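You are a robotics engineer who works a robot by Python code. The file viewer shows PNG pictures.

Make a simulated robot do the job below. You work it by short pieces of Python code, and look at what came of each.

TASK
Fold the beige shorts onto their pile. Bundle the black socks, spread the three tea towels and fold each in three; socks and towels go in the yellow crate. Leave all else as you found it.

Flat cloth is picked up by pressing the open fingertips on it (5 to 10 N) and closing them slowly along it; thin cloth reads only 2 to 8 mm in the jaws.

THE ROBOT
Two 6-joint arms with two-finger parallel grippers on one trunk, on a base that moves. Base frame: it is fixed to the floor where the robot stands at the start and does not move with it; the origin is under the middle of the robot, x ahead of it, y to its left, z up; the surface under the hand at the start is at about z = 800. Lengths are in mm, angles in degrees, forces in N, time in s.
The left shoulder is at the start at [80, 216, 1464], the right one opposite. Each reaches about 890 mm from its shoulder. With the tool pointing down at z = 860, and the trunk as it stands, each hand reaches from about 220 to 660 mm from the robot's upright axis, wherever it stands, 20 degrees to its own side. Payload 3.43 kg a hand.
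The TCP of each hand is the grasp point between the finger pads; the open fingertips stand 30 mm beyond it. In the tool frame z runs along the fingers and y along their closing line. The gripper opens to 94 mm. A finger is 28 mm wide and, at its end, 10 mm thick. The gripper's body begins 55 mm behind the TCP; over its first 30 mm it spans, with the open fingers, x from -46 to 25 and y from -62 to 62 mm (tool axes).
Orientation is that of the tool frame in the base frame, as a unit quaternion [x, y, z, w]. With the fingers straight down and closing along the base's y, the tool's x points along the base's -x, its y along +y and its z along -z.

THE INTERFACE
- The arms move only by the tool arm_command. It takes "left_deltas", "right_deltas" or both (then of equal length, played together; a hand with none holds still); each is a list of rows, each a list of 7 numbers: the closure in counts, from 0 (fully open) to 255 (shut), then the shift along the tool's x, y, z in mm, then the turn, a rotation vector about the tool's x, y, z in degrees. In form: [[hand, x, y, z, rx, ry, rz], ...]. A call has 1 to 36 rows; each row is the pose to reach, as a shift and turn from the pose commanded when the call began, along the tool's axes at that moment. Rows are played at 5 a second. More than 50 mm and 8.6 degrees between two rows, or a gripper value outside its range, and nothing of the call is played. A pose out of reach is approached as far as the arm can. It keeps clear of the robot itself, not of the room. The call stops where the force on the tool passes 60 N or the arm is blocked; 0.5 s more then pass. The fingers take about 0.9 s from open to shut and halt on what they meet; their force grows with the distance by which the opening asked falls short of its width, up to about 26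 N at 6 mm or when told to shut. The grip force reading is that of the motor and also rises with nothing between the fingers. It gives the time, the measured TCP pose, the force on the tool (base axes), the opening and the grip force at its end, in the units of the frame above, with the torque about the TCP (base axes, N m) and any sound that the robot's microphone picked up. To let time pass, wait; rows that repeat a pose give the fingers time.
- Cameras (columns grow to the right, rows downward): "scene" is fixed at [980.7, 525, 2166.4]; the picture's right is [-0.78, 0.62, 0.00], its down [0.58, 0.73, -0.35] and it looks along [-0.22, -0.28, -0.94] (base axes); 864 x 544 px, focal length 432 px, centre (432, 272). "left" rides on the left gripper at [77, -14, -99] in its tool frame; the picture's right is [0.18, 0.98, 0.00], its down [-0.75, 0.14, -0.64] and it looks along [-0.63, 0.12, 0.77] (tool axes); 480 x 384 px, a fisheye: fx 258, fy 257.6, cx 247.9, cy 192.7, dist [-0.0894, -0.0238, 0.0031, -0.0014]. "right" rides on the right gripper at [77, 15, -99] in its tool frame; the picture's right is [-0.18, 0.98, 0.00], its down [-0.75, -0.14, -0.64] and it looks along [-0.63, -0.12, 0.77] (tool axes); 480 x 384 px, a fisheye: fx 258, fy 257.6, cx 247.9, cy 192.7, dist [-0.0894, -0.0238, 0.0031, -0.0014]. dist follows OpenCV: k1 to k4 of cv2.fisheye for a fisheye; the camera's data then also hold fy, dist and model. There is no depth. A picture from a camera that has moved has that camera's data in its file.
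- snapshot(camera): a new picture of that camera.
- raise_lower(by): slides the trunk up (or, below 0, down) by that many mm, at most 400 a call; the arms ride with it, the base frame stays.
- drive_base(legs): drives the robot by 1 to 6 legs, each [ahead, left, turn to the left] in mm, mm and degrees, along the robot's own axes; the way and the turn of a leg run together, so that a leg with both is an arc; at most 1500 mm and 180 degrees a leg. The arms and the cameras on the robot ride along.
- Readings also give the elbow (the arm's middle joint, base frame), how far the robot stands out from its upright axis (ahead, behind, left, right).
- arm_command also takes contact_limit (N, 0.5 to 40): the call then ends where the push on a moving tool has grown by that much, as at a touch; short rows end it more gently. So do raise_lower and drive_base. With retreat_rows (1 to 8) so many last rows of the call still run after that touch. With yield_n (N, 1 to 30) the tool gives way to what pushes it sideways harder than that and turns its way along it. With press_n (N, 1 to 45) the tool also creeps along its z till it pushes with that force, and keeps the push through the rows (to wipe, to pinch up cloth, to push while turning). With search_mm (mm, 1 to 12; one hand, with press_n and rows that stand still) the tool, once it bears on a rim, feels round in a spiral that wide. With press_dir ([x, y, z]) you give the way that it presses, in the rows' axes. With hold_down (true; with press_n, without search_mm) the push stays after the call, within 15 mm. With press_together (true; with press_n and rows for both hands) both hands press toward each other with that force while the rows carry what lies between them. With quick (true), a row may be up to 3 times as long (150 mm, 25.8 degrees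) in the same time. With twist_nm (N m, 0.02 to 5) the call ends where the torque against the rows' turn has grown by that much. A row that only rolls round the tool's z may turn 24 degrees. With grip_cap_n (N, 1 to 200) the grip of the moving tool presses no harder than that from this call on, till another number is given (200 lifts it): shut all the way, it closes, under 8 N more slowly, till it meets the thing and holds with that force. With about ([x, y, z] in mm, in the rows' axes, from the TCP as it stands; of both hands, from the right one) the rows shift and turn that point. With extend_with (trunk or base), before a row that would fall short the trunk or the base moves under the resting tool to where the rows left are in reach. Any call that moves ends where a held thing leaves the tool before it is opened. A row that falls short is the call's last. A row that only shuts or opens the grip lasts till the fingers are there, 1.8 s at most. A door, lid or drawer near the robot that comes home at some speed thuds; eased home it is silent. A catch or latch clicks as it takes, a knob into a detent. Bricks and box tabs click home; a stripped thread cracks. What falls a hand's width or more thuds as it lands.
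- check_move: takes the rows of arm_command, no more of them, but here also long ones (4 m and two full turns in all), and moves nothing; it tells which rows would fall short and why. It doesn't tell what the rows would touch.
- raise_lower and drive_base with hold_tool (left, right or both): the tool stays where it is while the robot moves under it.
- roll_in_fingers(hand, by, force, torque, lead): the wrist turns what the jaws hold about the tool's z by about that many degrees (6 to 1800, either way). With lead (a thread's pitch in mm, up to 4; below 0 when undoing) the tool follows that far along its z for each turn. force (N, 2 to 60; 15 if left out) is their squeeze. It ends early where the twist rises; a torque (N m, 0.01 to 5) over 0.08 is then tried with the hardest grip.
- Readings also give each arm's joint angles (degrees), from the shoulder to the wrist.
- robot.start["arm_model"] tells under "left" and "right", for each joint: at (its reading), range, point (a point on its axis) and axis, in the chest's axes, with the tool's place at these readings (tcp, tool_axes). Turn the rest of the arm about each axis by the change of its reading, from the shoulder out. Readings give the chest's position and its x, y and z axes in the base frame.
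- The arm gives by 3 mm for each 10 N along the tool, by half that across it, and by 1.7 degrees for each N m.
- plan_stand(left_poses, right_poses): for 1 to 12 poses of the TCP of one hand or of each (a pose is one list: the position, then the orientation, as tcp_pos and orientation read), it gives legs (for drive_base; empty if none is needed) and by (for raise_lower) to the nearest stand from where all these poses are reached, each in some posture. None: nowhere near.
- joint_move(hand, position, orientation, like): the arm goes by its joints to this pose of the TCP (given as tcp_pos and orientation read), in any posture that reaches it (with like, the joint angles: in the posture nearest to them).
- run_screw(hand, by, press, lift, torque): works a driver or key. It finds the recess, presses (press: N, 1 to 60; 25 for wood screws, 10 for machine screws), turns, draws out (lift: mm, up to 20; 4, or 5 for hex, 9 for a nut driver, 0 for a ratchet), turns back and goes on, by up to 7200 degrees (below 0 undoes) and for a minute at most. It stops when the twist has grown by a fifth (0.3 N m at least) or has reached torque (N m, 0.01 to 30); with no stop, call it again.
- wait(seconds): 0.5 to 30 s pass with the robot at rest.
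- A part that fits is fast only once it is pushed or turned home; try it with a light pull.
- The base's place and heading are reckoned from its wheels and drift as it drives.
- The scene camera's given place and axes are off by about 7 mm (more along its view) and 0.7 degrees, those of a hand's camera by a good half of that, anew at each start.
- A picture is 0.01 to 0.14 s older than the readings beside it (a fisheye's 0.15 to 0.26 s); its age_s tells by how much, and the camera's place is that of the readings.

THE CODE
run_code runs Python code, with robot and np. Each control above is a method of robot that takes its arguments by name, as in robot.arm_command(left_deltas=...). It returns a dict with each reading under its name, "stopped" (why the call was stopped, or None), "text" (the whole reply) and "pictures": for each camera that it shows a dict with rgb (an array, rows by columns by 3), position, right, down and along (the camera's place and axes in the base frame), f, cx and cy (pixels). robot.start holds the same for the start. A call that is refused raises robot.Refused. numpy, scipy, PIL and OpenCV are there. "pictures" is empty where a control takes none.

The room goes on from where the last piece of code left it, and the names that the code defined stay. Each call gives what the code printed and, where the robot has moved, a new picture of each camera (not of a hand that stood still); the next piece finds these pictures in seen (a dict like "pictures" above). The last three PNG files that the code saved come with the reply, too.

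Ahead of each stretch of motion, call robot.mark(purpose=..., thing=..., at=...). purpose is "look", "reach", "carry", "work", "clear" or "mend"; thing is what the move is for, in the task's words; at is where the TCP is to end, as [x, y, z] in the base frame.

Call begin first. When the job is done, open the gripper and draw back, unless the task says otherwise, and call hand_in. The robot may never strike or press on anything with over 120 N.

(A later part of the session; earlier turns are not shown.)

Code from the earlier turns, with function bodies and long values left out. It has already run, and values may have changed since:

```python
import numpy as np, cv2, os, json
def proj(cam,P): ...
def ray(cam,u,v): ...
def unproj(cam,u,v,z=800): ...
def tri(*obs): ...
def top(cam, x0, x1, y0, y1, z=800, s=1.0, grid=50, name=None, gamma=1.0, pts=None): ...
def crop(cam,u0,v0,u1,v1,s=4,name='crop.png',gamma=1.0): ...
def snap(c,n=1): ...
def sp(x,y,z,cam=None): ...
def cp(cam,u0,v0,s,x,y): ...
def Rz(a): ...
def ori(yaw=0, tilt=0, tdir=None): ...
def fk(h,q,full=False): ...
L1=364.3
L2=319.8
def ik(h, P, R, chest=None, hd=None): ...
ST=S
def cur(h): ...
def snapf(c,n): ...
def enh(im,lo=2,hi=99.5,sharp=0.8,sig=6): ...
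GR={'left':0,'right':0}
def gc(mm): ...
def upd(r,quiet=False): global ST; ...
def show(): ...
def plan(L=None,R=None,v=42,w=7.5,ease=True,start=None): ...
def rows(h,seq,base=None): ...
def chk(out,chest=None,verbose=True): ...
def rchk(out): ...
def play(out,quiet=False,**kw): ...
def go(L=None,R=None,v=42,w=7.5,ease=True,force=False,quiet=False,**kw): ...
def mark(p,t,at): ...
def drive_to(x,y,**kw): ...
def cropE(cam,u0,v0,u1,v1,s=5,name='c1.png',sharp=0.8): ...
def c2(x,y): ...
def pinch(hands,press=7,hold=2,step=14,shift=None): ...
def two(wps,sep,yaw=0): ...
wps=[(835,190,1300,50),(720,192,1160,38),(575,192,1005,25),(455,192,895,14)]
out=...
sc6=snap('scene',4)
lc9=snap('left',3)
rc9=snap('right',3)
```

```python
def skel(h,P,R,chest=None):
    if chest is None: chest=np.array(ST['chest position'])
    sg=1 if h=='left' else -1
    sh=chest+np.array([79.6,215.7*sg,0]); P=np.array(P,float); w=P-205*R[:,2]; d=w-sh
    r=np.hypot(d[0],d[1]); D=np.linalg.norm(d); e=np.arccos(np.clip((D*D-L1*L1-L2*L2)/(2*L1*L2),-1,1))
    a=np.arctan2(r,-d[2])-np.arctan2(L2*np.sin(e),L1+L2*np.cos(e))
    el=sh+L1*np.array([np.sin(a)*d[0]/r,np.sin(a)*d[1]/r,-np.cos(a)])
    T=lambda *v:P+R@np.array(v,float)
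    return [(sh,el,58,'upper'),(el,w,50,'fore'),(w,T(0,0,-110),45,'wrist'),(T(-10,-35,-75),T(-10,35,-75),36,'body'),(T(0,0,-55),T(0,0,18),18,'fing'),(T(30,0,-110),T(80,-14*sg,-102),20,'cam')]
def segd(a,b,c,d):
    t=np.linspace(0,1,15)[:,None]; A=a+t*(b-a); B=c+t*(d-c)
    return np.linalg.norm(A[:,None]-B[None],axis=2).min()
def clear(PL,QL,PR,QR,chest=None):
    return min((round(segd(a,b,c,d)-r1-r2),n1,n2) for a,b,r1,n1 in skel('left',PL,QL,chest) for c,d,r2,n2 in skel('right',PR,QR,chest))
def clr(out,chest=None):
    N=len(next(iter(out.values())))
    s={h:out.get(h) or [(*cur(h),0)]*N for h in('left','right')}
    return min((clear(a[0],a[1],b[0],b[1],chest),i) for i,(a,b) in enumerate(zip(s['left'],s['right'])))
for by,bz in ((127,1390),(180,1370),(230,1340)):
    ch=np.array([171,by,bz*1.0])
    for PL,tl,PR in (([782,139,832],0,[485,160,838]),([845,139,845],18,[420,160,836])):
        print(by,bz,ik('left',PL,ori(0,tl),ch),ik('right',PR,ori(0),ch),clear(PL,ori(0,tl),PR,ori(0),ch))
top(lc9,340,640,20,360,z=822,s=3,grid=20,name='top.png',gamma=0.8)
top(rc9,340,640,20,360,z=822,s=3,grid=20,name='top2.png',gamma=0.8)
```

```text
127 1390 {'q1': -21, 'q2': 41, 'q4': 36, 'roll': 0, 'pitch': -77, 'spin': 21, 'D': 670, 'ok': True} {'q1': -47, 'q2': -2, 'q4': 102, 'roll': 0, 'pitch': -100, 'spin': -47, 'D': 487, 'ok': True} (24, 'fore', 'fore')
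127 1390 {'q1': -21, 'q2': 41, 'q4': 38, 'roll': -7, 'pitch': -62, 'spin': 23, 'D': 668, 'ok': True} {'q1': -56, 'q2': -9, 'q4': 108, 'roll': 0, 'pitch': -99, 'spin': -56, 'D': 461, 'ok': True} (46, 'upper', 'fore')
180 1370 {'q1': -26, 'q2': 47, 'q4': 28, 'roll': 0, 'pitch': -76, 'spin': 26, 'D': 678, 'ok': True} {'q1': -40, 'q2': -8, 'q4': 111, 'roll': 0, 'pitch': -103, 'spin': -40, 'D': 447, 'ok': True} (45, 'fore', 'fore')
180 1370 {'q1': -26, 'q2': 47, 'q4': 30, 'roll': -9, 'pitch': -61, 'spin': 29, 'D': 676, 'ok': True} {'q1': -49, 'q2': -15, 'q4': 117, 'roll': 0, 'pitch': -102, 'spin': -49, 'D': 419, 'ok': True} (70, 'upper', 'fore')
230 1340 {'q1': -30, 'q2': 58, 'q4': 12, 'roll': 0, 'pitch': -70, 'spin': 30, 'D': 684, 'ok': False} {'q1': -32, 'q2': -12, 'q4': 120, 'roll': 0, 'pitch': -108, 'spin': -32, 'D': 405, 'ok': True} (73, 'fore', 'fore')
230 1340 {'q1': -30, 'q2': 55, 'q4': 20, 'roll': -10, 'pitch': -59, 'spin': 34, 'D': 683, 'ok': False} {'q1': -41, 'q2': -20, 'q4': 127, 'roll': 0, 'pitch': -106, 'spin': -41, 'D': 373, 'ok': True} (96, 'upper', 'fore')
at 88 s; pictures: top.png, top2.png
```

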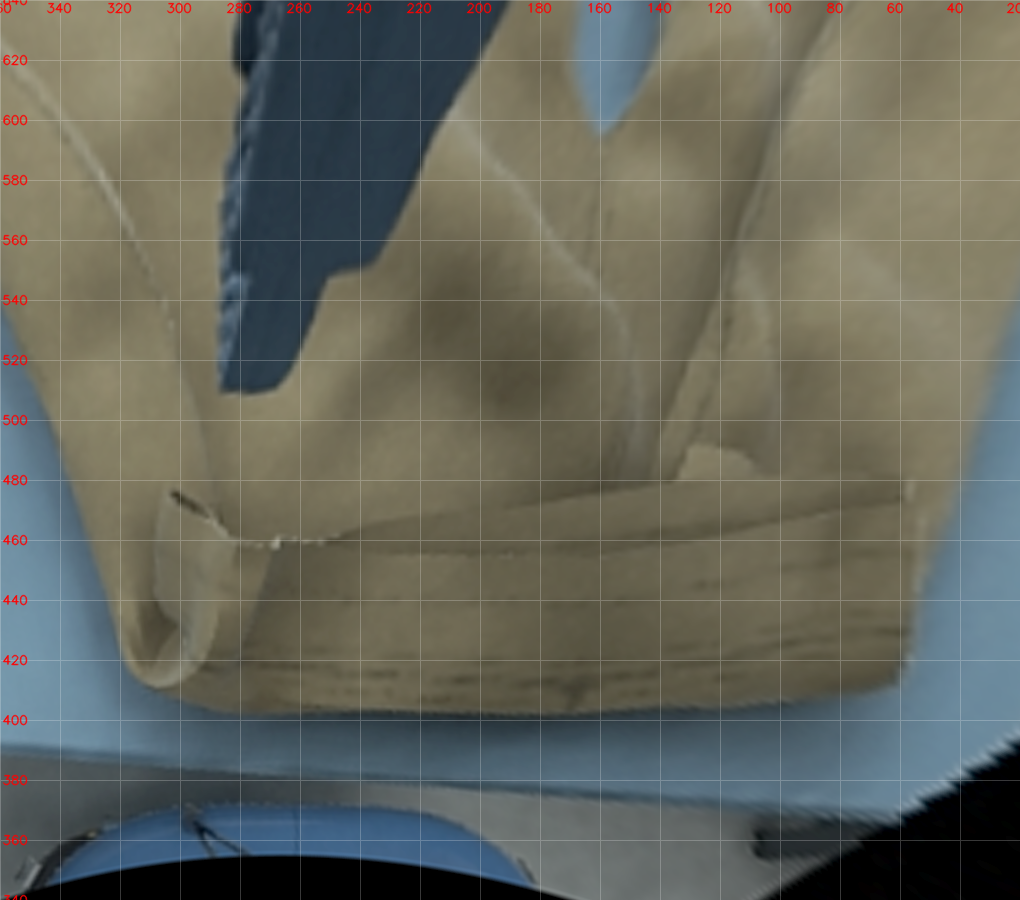

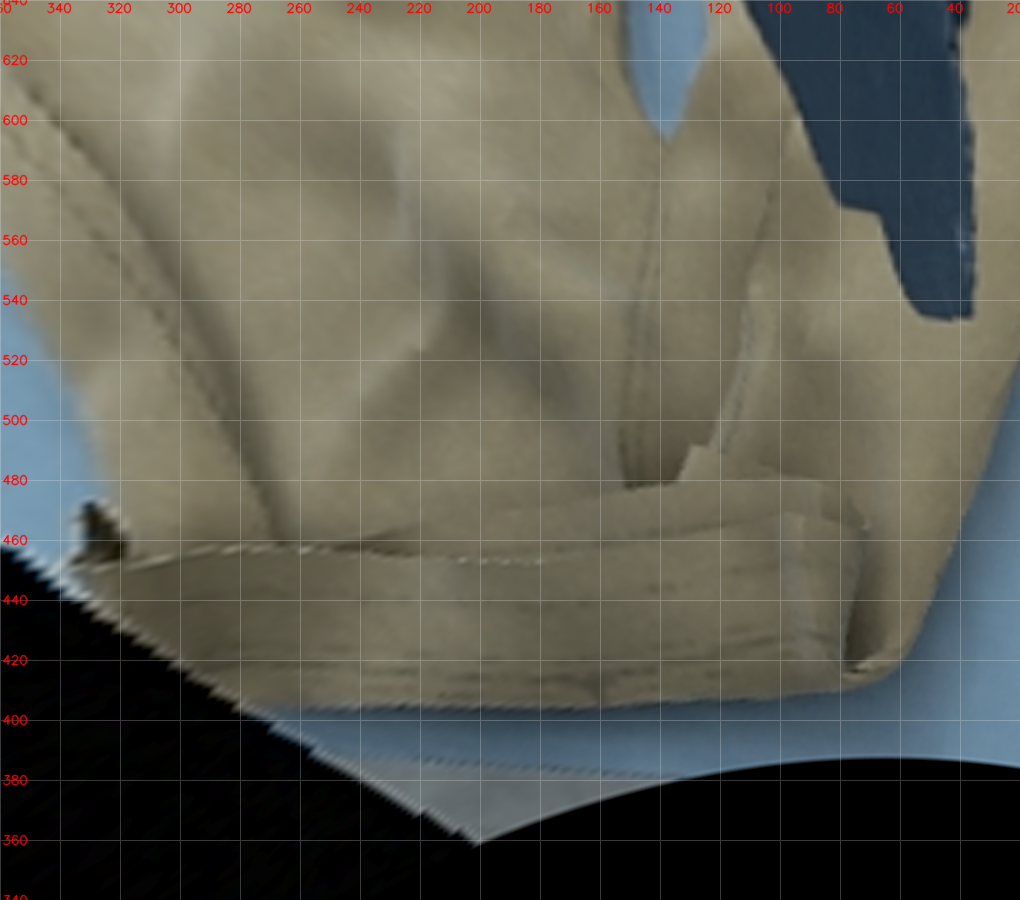

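```python
mark('reach','beige shorts',[775,139,890])
out=plan(L=[([620,270,1010],ori(0,4),80),([772,139,1003],ori(0,3),94)],R=[([485,60,1000],ori(0,6),52),([505,172,1003],ori(0,6),50)],v=42)
print(chk(out),clr(out)); rchk(out); r=play(out)
upd(robot.raise_lower(by=-113))
lc10=snap('left',4); rc10=snap('right',4)
top(lc10,660,860,-40,300,z=806,s=3.5,grid=20,name='top.png',gamma=0.8)
cropE(rc10,60,0,420,240,3,'c2.png',0.6)
```

```text
True ((-26, 'fore', 'fore'), 10)
check(11 rows): left hand would fall short: row 11 (row 11: the arm would meet the other arm; short by 15.0 mm and 0.0 degrees; another posture of the arm reaches the last pose; with extend_with the robot looks for a place from which the rows are in reach)
right hand would fall short: row 11 (row 11: the arm would meet the other arm; short by 11.0 mm and 0.0 degrees; another posture of the arm reaches the last pose; with extend_with the robot looks for a place from which the rows are in reach)
t=91.1 stop=None base=[171.2, 127.3, 0.0] chestz=1503
  L [ 761.5  149.8 1004.4] z=[ 0.05  0.   -1.  ] y=[-0.  1.  0.] F=[0.3, 2.1, 1.6] gap=93.8 gf=0.0 q=[-21  31   0  66  -1 -94  21]
  R [ 501.7  161.6 1002.9] z=[ 0.1  -0.01 -0.99] y=[-0.    1.   -0.01] F=[0.6, -1.0, 1.2] gap=51.4 gf=0.0 q=[ -47   -2    0  110   -5 -105   46]
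  > left hand out of reach, approached as far as the arm can: row 11 (row 11: the arm would meet the other arm; short by 15.0 mm and 0.0 degrees) | right hand out of reach, approached as far as the arm can: row 11 (row 11: the arm would meet the other arm; short by 11.0 mm and 0.0 degrees) | left joints allow a turn about the tool's z of: [190.0, -150.0] | right joints allow a turn about the tool's z of: [120.0, -210.0]
t=93.0 stop=None base=[171.3, 127.3, 0.0] chestz=1390
  L [762.3 150.2 891.8] z=[ 0.05  0.   -1.  ] y=[-0.  1.  0.] F=[0.0, 0.8, -0.8] gap=93.8 gf=0.1 q=[-21  31   0  66  -1 -94  21]
  R [502.2 161.4 889.9] z=[ 0.1  -0.01 -0.99] y=[-0.    1.   -0.01] F=[1.2, -0.4, 2.1] gap=51.4 gf=0.0 q=[ -47   -2    0  110   -5 -105   46]
at 93 s; pictures: scene, right, left, top.png, c2.png
```

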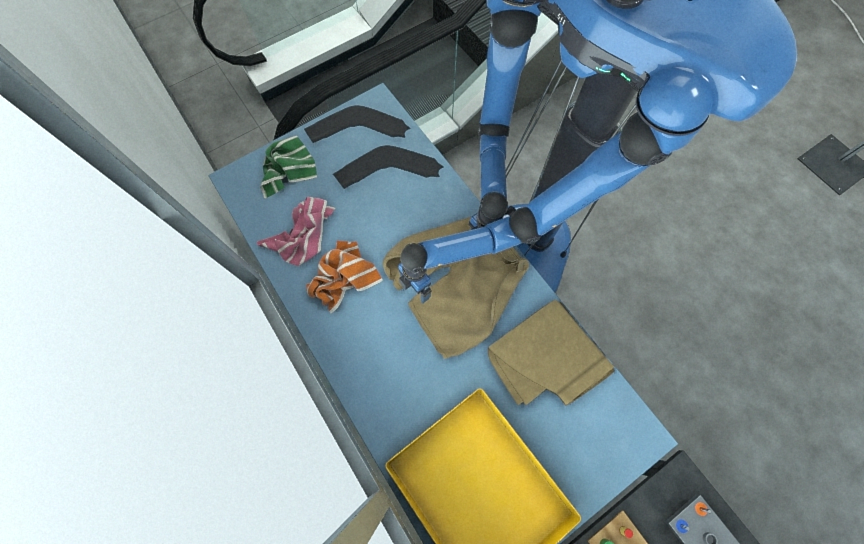

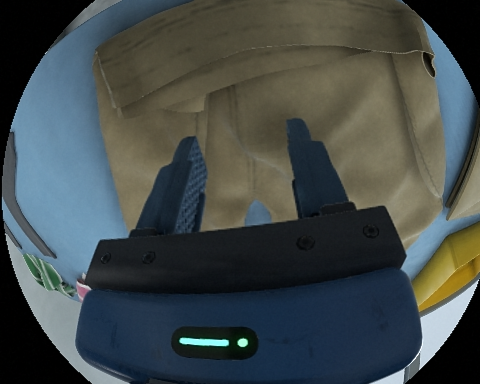

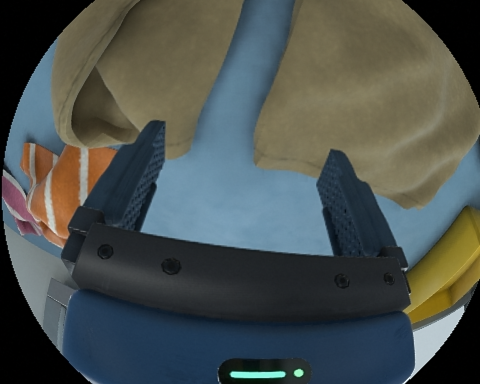

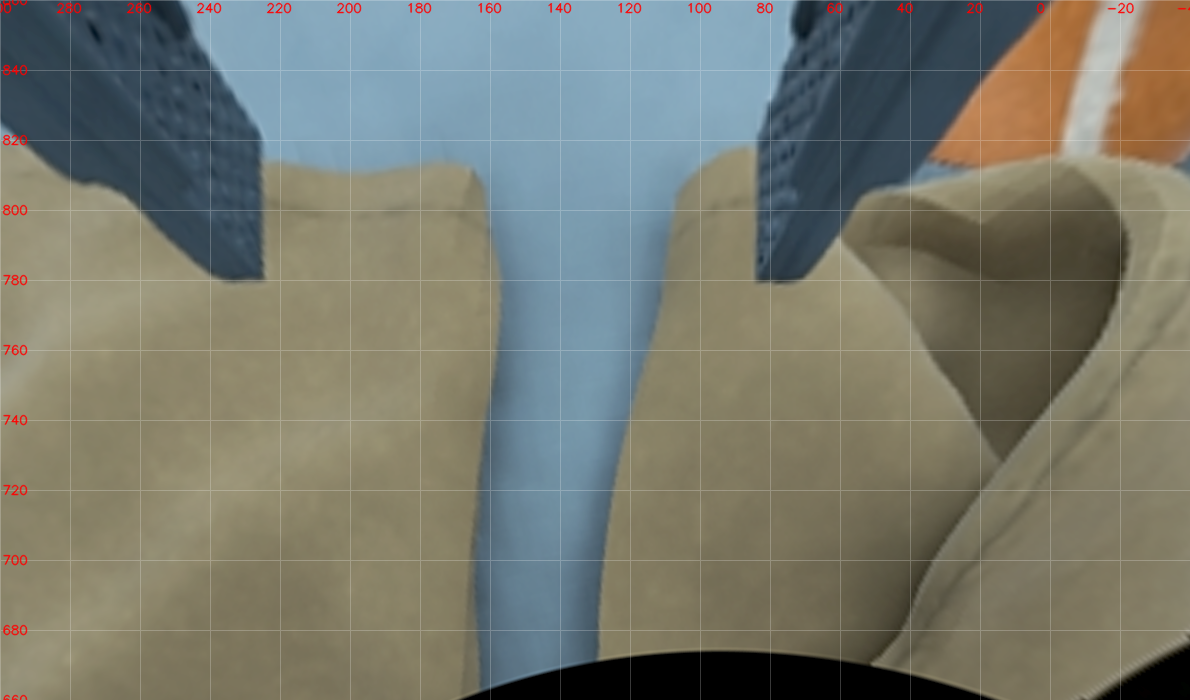

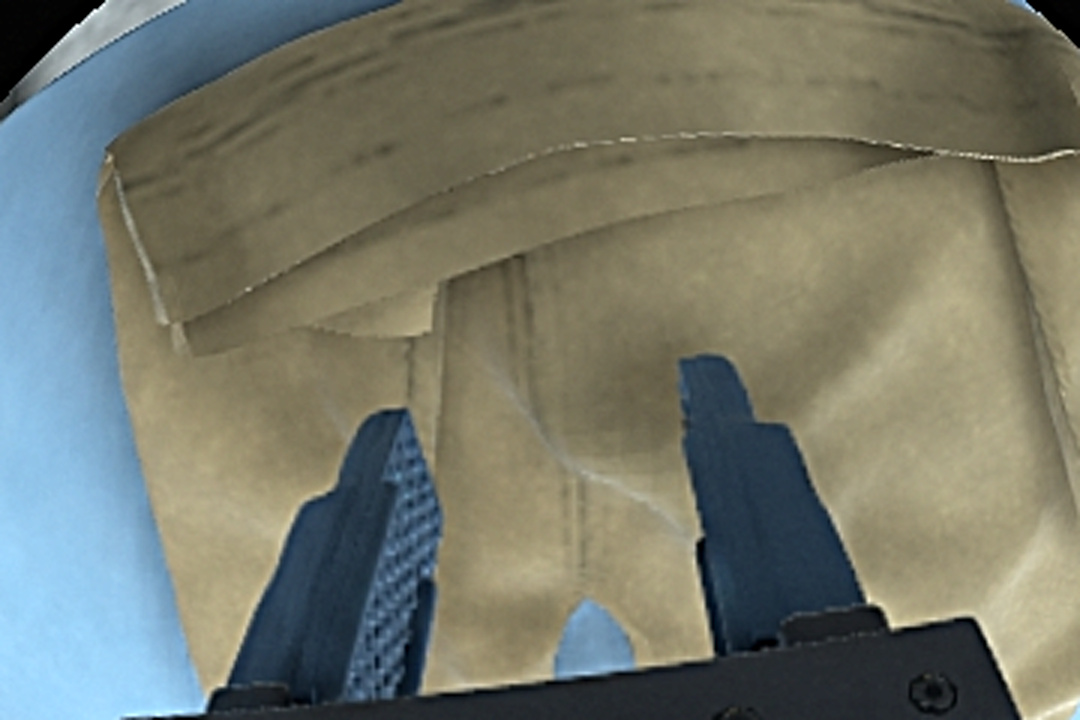

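```python
out=plan(L=[([778,135,838],ori(0,3),94)],R=[([503,170,840],ori(0,6),50)],v=20)
print(chk(out),clr(out)); r=rchk(out)
print(clear(*cur('left'),*cur('right')))
o2=plan(L=[([778,135,838],ori(0,3),94),([840,135,848],ori(0,16),0)],R=[([503,170,840],ori(0,6),50),([420,170,838],ori(0,3),50)],v=20)
print(chk(o2),clr(o2)); r=rchk(o2)
```

```text
True ((-14, 'fore', 'fore'), 0)
check(5 rows): every row is in reach
(-14, 'fore', 'fore')
True ((-15, 'fore', 'fore'), 0)
check(9 rows): every row is in reach
at 93 s; pictures: scene
```

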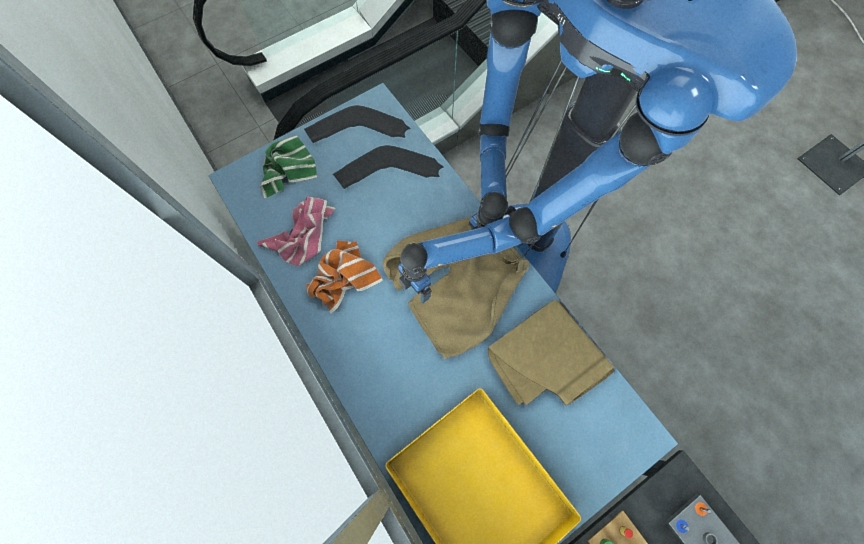

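```python
mark('reach','beige shorts',[778,135,834])
r=play(out)
cropE(snap('left',3),60,20,420,260,3,'c1.png',0.6)
r=pinch(['left'],7,step=15)
cropE(snap('left',3),60,20,420,260,3,'c2.png',0.6)
```

```text
t=93.8 stop=stopped in row 3 (left hand): the arm was blocked (arm near the other arm); the commanded pose is now the measured one base=[171.2, 127.3, 0.0] chestz=1390
  L [764.1 149.4 886.4] z=[ 0.05  0.   -1.  ] y=[-0.  1.  0.] F=[0.8, 1.2, 1.0] gap=93.8 gf=0.1 q=[-21  31   0  64  -1 -92  21]
  R [502.9 162.1 884.6] z=[ 0.1  -0.01 -0.99] y=[-0.    1.   -0.01] F=[1.5, -1.2, -1.2] gap=51.4 gf=0.1 q=[ -47   -2    0  109   -5 -104   46]
  > left joints allow a turn about the tool's z of: [190.0, -150.0] | right joints allow a turn about the tool's z of: [120.0, -210.0] | stops so far: 1 | stopped in row 3 (left hand): the arm was blocked (arm near the other arm); the commanded pose is now the measured one
t=96.3 stop=None base=[171.2, 127.3, 0.0] chestz=1390
  L [764.7 149.3 874.6] z=[ 0.05  0.   -1.  ] y=[-0.  1.  0.] F=[-1.4, 0.3, -0.5] gap=0.0 gf=20.2 q=[-21  32   0  62  -1 -90  21]
  R [503.1 162.  884.3] z=[ 0.1  -0.01 -0.99] y=[-0.    1.   -0.01] F=[1.5, -1.2, -1.2] gap=51.4 gf=0.1 q=[ -47   -2    0  109   -5 -104   46]
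  > left joints allow a turn about the tool's z of: [190.0, -150.0] | stops so far: 1
at 96 s; pictures: scene, right, left, c1.png, c2.png
```

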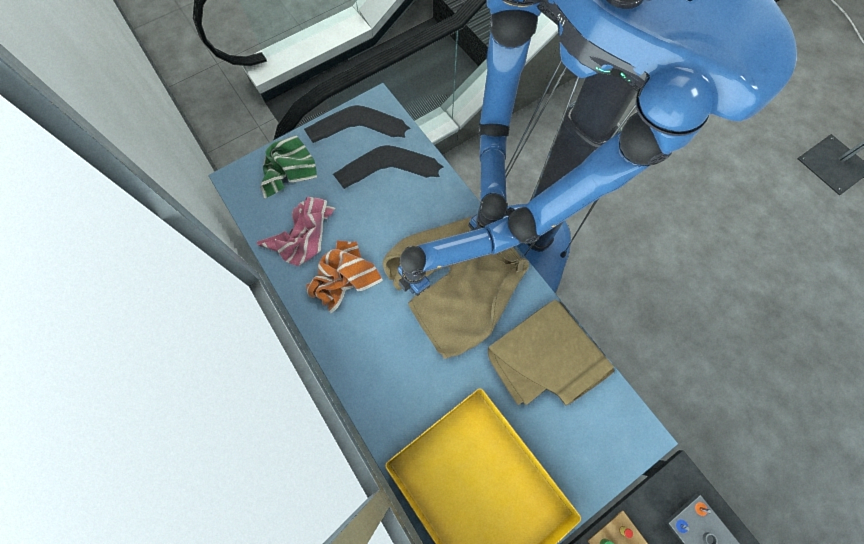

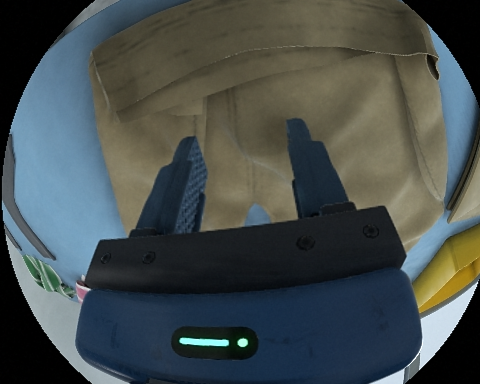

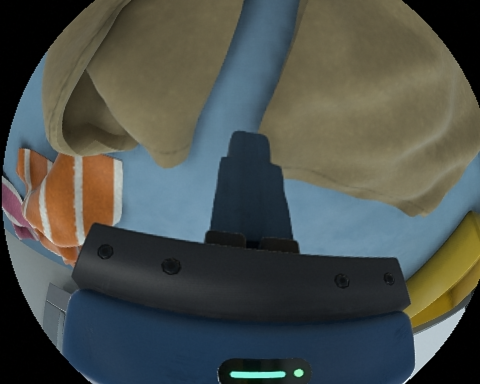

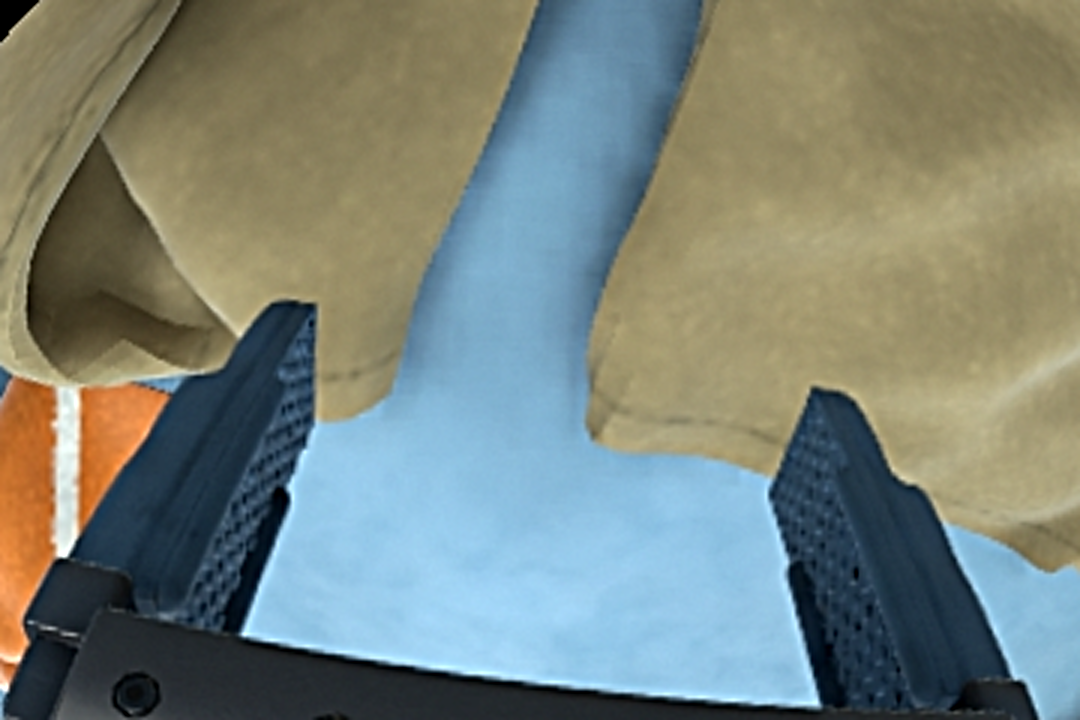

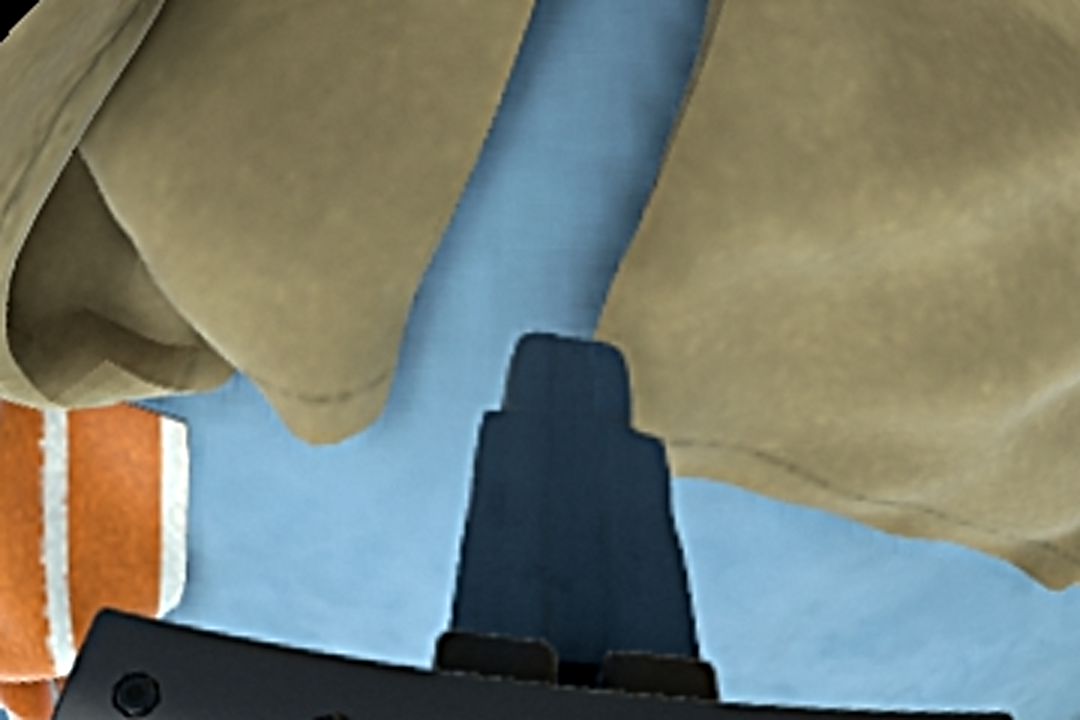

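```python
class Stop(Exception): pass
_play=play
def play(out,quiet=False,allow=False,**kw):
    r=_play(out,quiet,**kw)
    if not allow and (r['stopped'] or 'out of reach' in r['text']): raise Stop(str(r['stopped']))
    return r
def go(L=None,R=None,v=42,w=7.5,ease=True,force=False,quiet=False,minclr=5,**kw):
    out=plan(L,R,v,w,ease)
    c=clr(out)
    if not force:
        if not chk(out): raise Stop('ik')
        if c[0][0]<minclr: raise Stop('clearance %s'%(c,))
        if len(out[next(iter(out))])>1:
            N=len(next(iter(out.values()))); idx=list(range(N)) if N<=36 else sorted(set(np.linspace(0,N-1,36).round().astype(int)))
            t=robot.check_move(**{h+'_deltas':rows(h,[s[i] for i in idx]) for h,s in out.items()})['text']
            if 'every row is in reach' not in t or 'short' in t: raise Stop(t)
    return play(out,quiet,**kw)
for tl in (0,6,12):
  for x in (490,500):
    print(tl,x,clear([778,135,834],ori(0,0),[x,165,838],ori(0,tl)), clear(*cur('left'),[x,165,838],ori(0,tl)))
print(clear([778,135,834],ori(0,0),[500,165,838],ori(0,6),np.array([171,172,1375.])))
```

```text
0 490 (15, 'fore', 'fore') (-3, 'fore', 'fore')
0 500 (10, 'fore', 'fore') (-6, 'fore', 'fore')
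6 490 (22, 'upper', 'fore') (5, 'fore', 'fore')
6 500 (20, 'fore', 'fore') (2, 'fore', 'fore')
12 490 (30, 'upper', 'fore') (10, 'upper', 'fore')
12 500 (27, 'upper', 'fore') (9, 'upper', 'fore')
(38, 'fore', 'fore')
at 96 s; pictures: none, as the robot has not moved
```

```python
mark('mend','beige shorts',[778,135,838])
out=plan(L=[([768,152,880],None,94),([778,135,838],ori(0,2),94)],R=[([498,158,846],ori(0,11),50),([498,167,840],None,50)],v=20)
print(chk(out),clr(out)); t=rchk(out)['text']
assert 'short' not in t
r=play(out)
cropE(snap('left',3),60,20,420,260,3,'c1.png',0.6)
```

```text
True ((-11, 'fore', 'fore'), 0)
check(9 rows): every row is in reach
t=98.8 stop=None base=[171.2, 127.3, 0.0] chestz=1390
  L [778.1 135.1 838.3] z=[ 0.04 -0.01 -1.  ] y=[ 0.    1.   -0.01] F=[-0.3, 0.6, 1.2] gap=94.0 gf=0.2 q=[-22  37   0  45  -1 -80  22]
  R [497.7 166.6 840.3] z=[ 0.19  0.   -0.98] y=[-0.  1.  0.] F=[0.2, -0.5, 0.7] gap=51.4 gf=0.2 q=[-51  -4   0 104  -8 -92  50]
  > left joints allow a turn about the tool's z of: [190.0, -150.0] | right joints allow a turn about the tool's z of: [120.0, -220.0] | stops so far: 1
at 99 s; pictures: scene, right, left, c1.png
```

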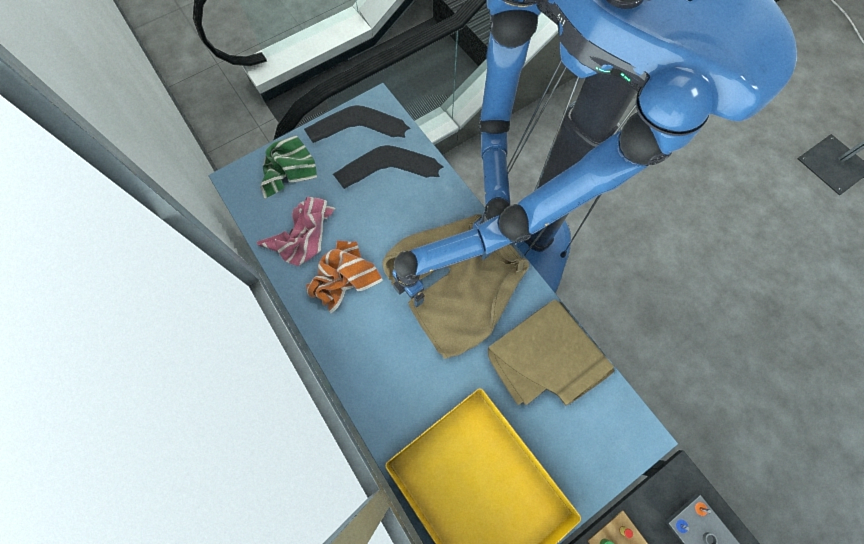

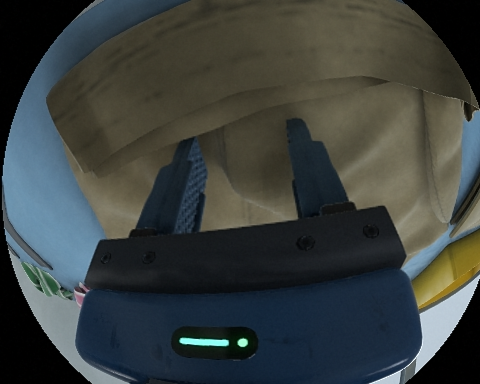

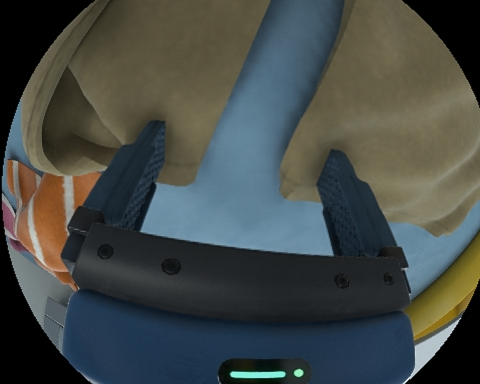

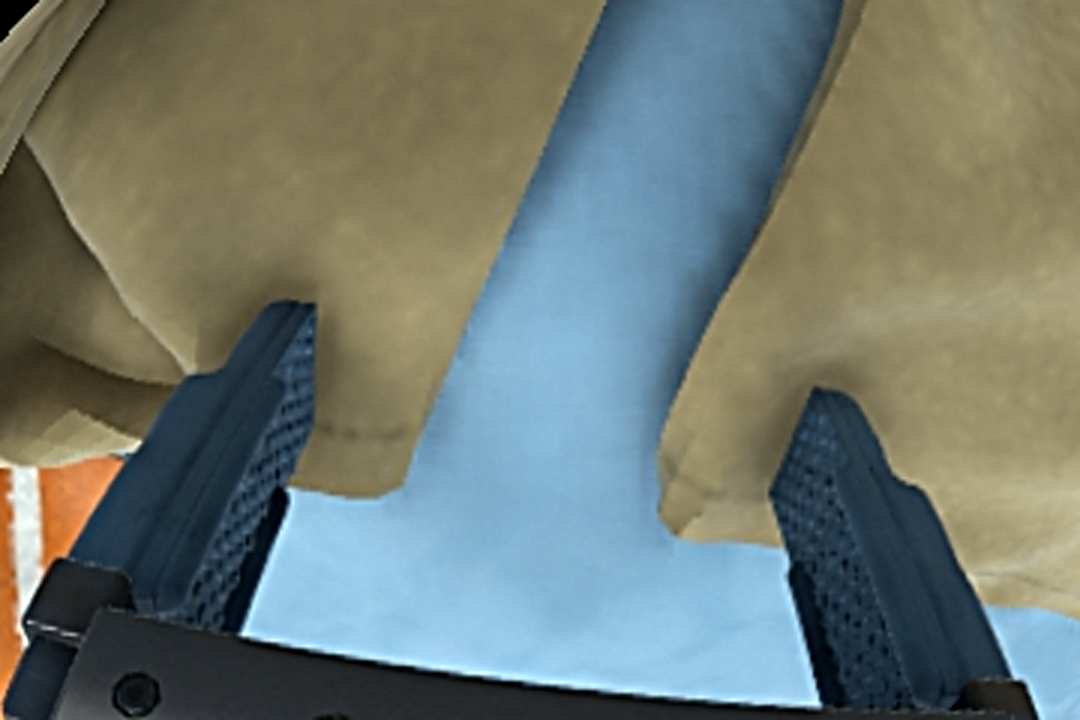

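```python
mark('reach','beige shorts',[778,135,834])
r=pinch(['left'],7,hold=3,step=15)
cropE(snap('left',3),110,40,370,260,4,'c2.png',0.6)
```

```text
t=108.8 stop=None base=[171.2, 127.3, 0.0] chestz=1390
  L [779.3 134.7 834.8] z=[ 0.04 -0.01 -1.  ] y=[-0.    1.   -0.01] F=[-1.4, -0.7, 6.9] gap=2.8 gf=9.7 q=[-22  38   0  42  -1 -78  22]
  R [496.9 166.6 840.6] z=[ 0.19  0.   -0.98] y=[-0.  1.  0.] F=[0.4, -0.3, 0.6] gap=51.4 gf=0.2 q=[-51  -4   0 104  -8 -92  50]
  > left joints allow a turn about the tool's z of: [190.0, -150.0] | stops so far: 1
at 109 s; pictures: scene, left, c2.png
```

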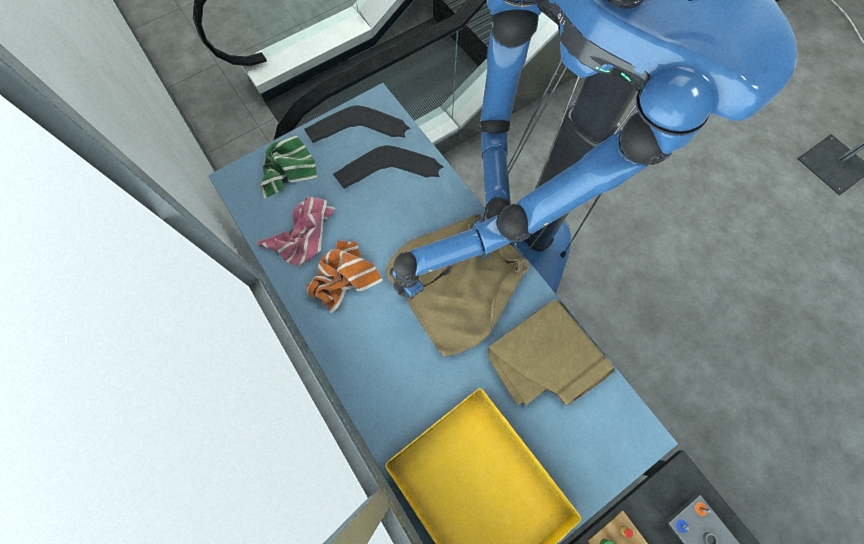

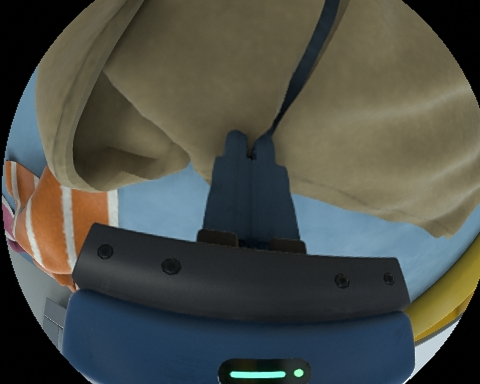

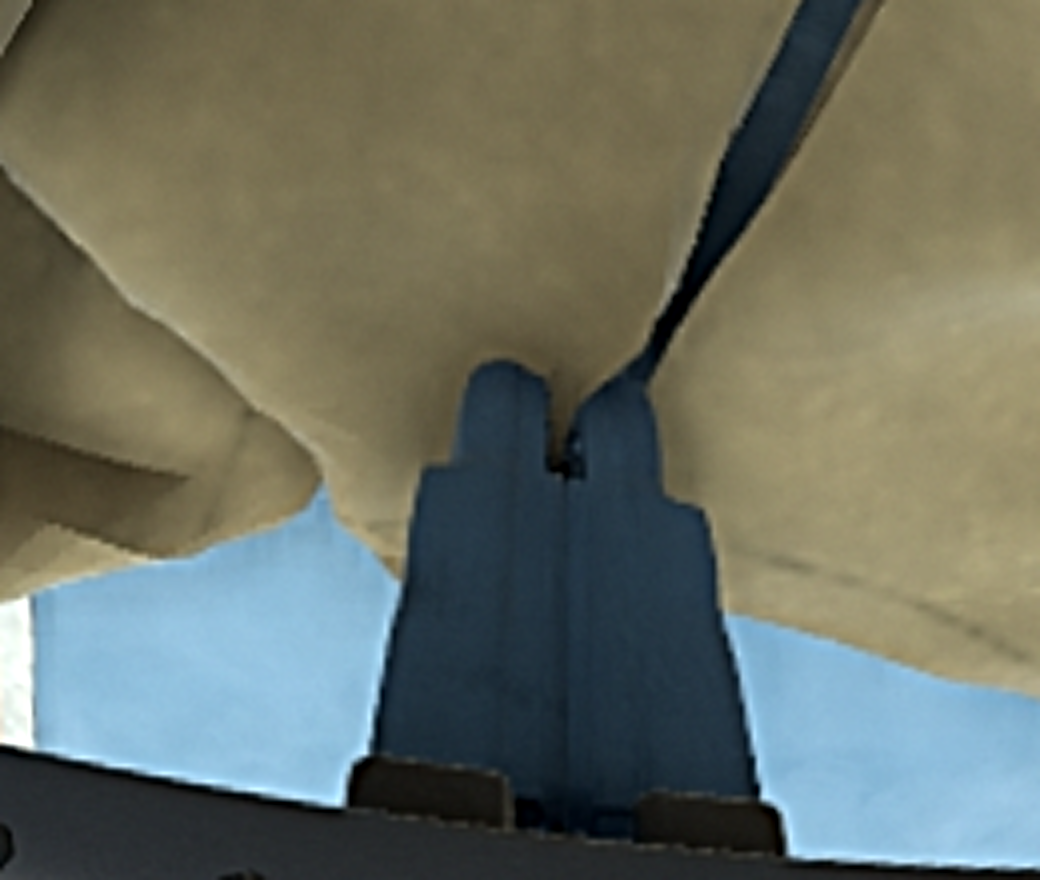

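```python
mark('work','beige shorts',[790,135,862])
r=go(L=[([790,135,862],ori(0,4),None)],v=15,minclr=-5)
cropE(snap('left',3),110,20,370,260,4,'c2.png',0.6)
```

```text
t=110.3 stop=None base=[171.2, 127.3, 0.0] chestz=1390
  L [788.6 134.6 858.2] z=[ 0.07  0.01 -1.  ] y=[0.   1.   0.01] F=[-0.1, -0.2, -1.0] gap=2.8 gf=8.9 q=[-22  38   0  48  -2 -82  22]
  R [497.6 166.6 840.5] z=[ 0.19  0.   -0.98] y=[-0.  1.  0.] F=[0.3, -0.1, 0.9] gap=51.3 gf=0.1 q=[-51  -4   0 104  -8 -92  50]
  > left joints allow a turn about the tool's z of: [190.0, -150.0] | stops so far: 1
at 110 s; pictures: scene, left, c2.png
```

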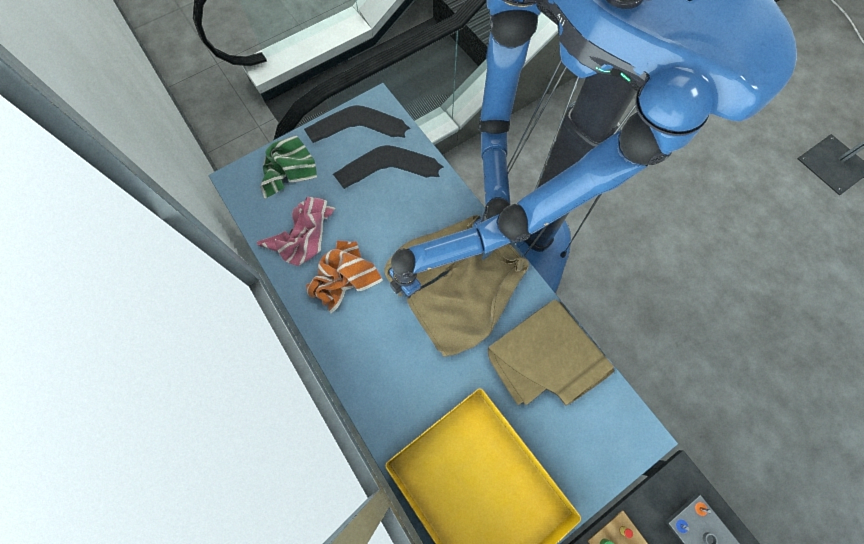

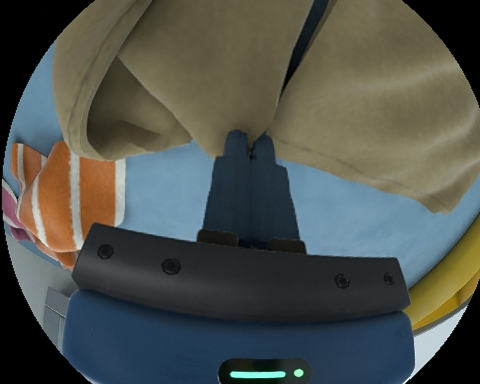

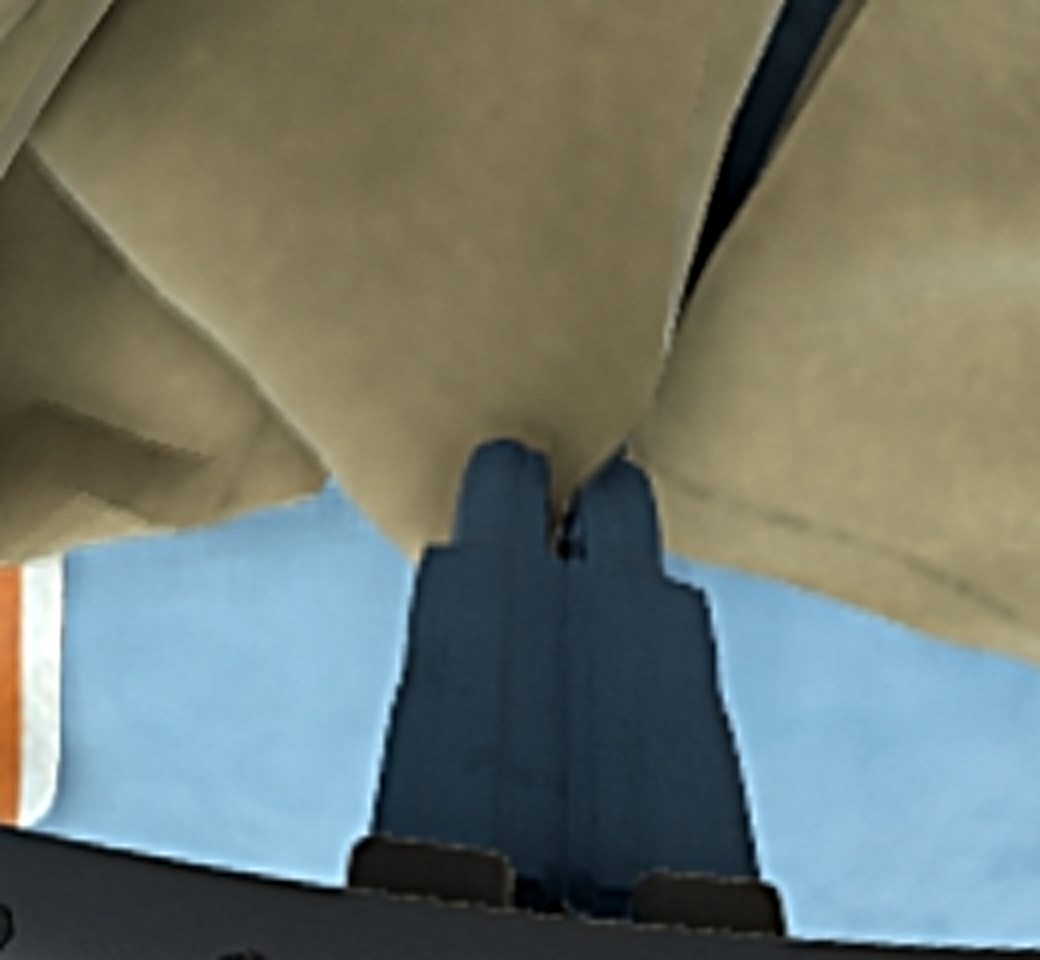

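```python
mark('mend','beige shorts',[777,141,843])
GR['left']=254
out=plan(L=[([783,138,852],ori(0,3),None)],v=5,ease=False); r=play(out)
GR['left']=255
out=plan(L=[([777,141,843],ori(0,2),None)],v=5,ease=False); r=play(out)
r=go(L=[([777,141,848],None,50),([775,139,848],None,94)],v=10,ease=False,minclr=-5)
cropE(snap('left',3),60,20,420,260,3,'c1.png',0.6)
top(snap('left',3),700,860,20,260,z=808,s=4,grid=20,name='top.png',gamma=0.8)
```

```text
t=111.1 stop=None base=[171.3, 127.3, 0.0] chestz=1390
  L [783.8 139.  852. ] z=[ 0.06 -0.   -1.  ] y=[0. 1. 0.] F=[-0.6, 0.8, -0.3] gap=2.6 gf=9.3 q=[-21  37   0  48  -1 -82  22]
  R [497.6 166.7 840.4] z=[ 0.19  0.   -0.98] y=[-0.  1.  0.] F=[0.2, 0.0, 0.9] gap=51.3 gf=0.1 q=[-51  -4   0 104  -8 -92  50]
  > left joints allow a turn about the tool's z of: [190.0, -150.0] | stops so far: 1
t=112.0 stop=None base=[171.2, 127.3, 0.0] chestz=1390
  L [777.  139.9 843. ] z=[ 0.03  0.   -1.  ] y=[-0.01  1.   -0.  ] F=[-0.5, -0.3, -0.3] gap=2.6 gf=9.4 q=[-21  37   0  46  -1 -82  22]
  R [497.6 166.6 840.3] z=[ 0.19  0.   -0.98] y=[-0.  1.  0.] F=[0.2, 0.0, 0.9] gap=51.3 gf=0.0 q=[-51  -4   0 104  -8 -92  50]
  > left joints allow a turn about the tool's z of: [190.0, -150.0] | stops so far: 1
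t=113.8 stop=None base=[171.2, 127.3, 0.0] chestz=1390
  L [774.8 139.8 847.9] z=[ 0.03  0.   -1.  ] y=[-0.01  1.   -0.  ] F=[-1.0, 1.4, -1.0] gap=93.6 gf=0.1 q=[-21  36   0  49  -1 -83  22]
  R [497.5 166.6 840.3] z=[ 0.19  0.   -0.98] y=[-0.  1.  0.] F=[0.2, 0.0, 0.9] gap=51.3 gf=0.0 q=[-51  -4   0 104  -8 -92  50]
  > left joints allow a turn about the tool's z of: [190.0, -150.0] | stops so far: 1
at 114 s; pictures: scene, left, c1.png, top.png
```

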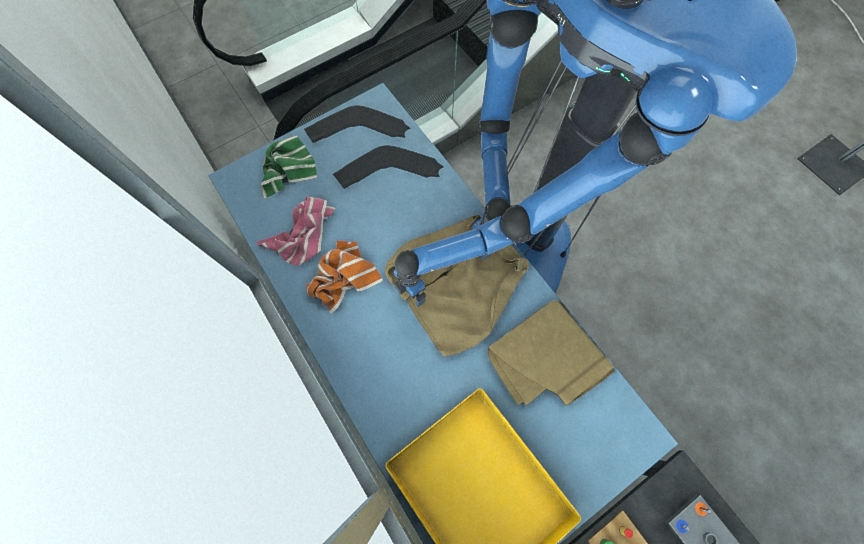

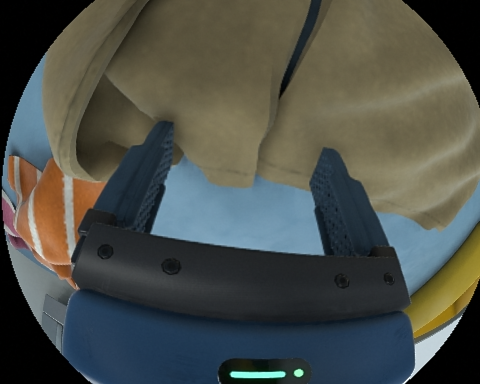

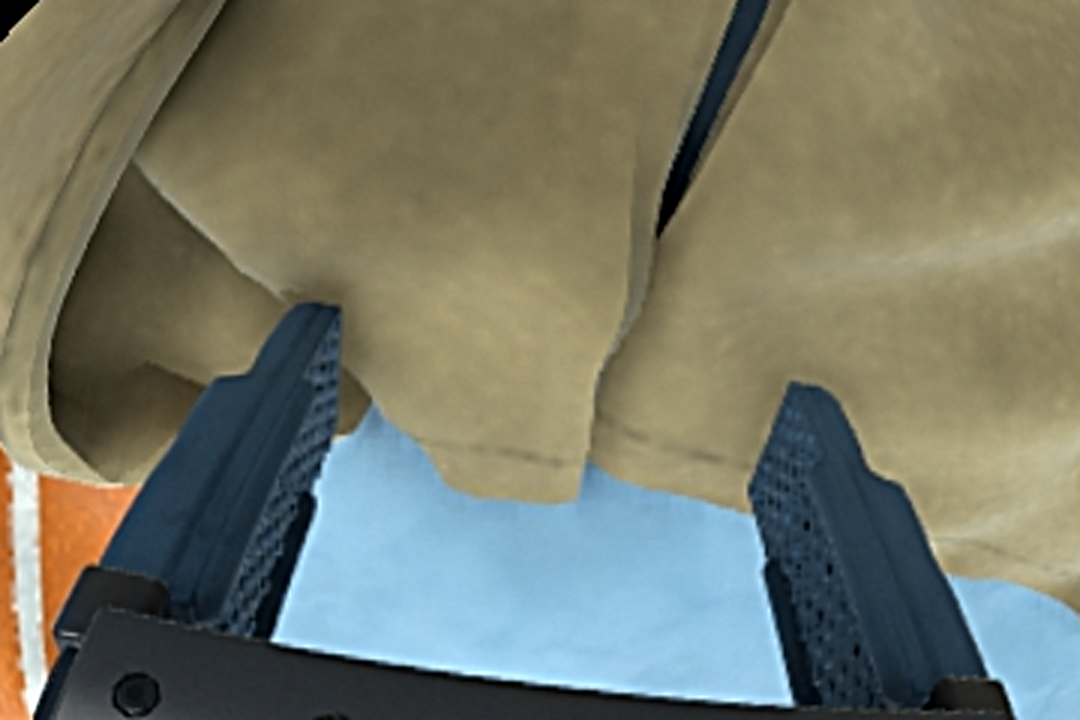

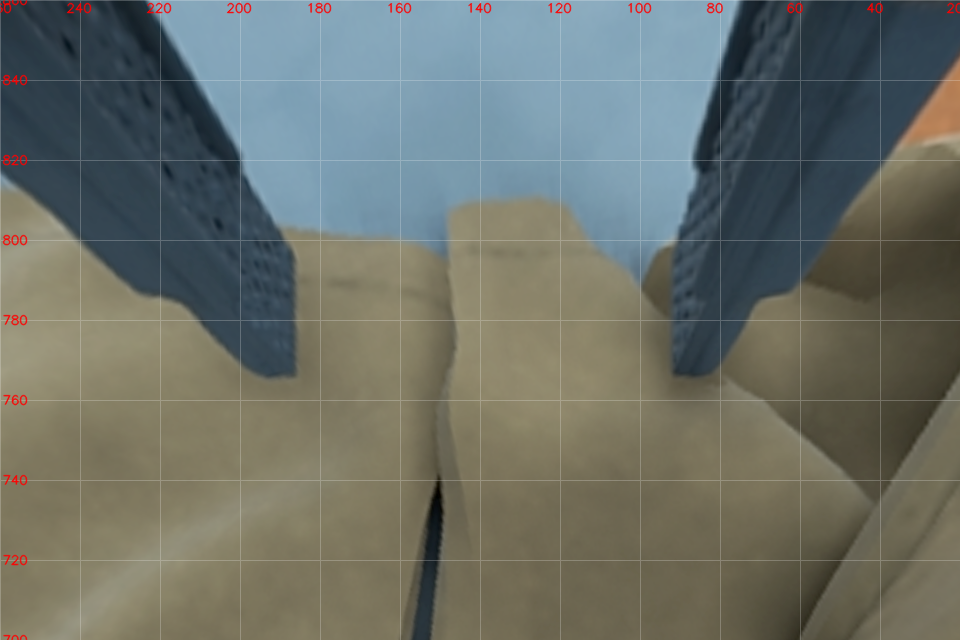

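```python
def press(hands,f=7,n=3):
    kw={h+'_deltas':[[GR[h],0,0,0,0,0,0]]*n for h in hands}
    r=upd(robot.arm_command(**kw,press_n=f),True)
    if r['stopped']: show(); raise Stop(r['stopped'])
    return r
def shut(hands,step=8,last=16):
    n=max(0,max(int(np.ceil((94*(1-GR[h]/255)-last)/step)) for h in hands)); kw={}
    for h in hands:
        g0=GR[h]; g1=max(gc(last),g0)
        kw[h+'_deltas']=[[float(round(g0+(g1-g0)*(i+1)/n)),0.15*(i+1),0,0,0,0,0] for i in range(n)]+[[255,0.15*(n+1),0,0,0,0,0]]*2
    r=robot.arm_command(**kw)
    for h in hands: GR[h]=255
    return upd(r)
mark('reach','beige shorts',[768,148,834])
go(L=[([770,147,846],None,72),([768,148,837],None,72)],v=10,ease=False,minclr=-5)
press(['left'],7); show()
shut(['left'])
cropE(snap('left',3),110,20,370,260,4,'c2.png',0.6)
```

```text
t=114.8 stop=None base=[171.2, 127.3, 0.0] chestz=1390
  L [767.9 147.7 837.3] z=[ 0.03 -0.   -1.  ] y=[-0.01  1.   -0.  ] F=[-1.3, 0.2, 1.3] gap=71.7 gf=0.6 q=[-21  34   0  50   0 -83  21]
  R [497.5 166.4 840.3] z=[ 0.19  0.   -0.98] y=[-0.  1.  0.] F=[0.2, 0.0, 0.9] gap=51.3 gf=0.1 q=[-51  -4   0 104  -8 -92  50]
  > left joints allow a turn about the tool's z of: [190.0, -150.0] | stops so far: 1
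t=115.7 stop=None base=[171.2, 127.3, 0.0] chestz=1390
  L [768.  147.6 834.4] z=[ 0.03 -0.   -1.  ] y=[-0.01  1.   -0.  ] F=[-2.2, 1.8, 4.9] gap=71.6 gf=0.1 q=[-21  35   0  49   0 -82  21]
  R [497.2 166.6 840.5] z=[ 0.19  0.   -0.98] y=[-0.  1.  0.] F=[0.3, -0.1, 0.8] gap=51.4 gf=0.1 q=[-51  -4   0 104  -8 -92  50]
  > left joints allow a turn about the tool's z of: [190.0, -150.0] | stops so far: 1
t=125.0 stop=None base=[171.2, 127.3, 0.0] chestz=1390
  L [767.  147.3 834.4] z=[ 0.02  0.   -1.  ] y=[-0.01  1.   -0.  ] F=[-1.2, 1.2, 6.3] gap=7.9 gf=7.1 q=[-21  35   0  49   0 -82  22]
  R [497.  166.6 840.5] z=[ 0.19  0.   -0.98] y=[-0.  1.  0.] F=[0.2, 0.0, 0.9] gap=51.3 gf=0.1 q=[-51  -4   0 104  -8 -92  50]
  > left joints allow a turn about the tool's z of: [190.0, -150.0] | stops so far: 1
at 125 s; pictures: scene, left, c2.png
```

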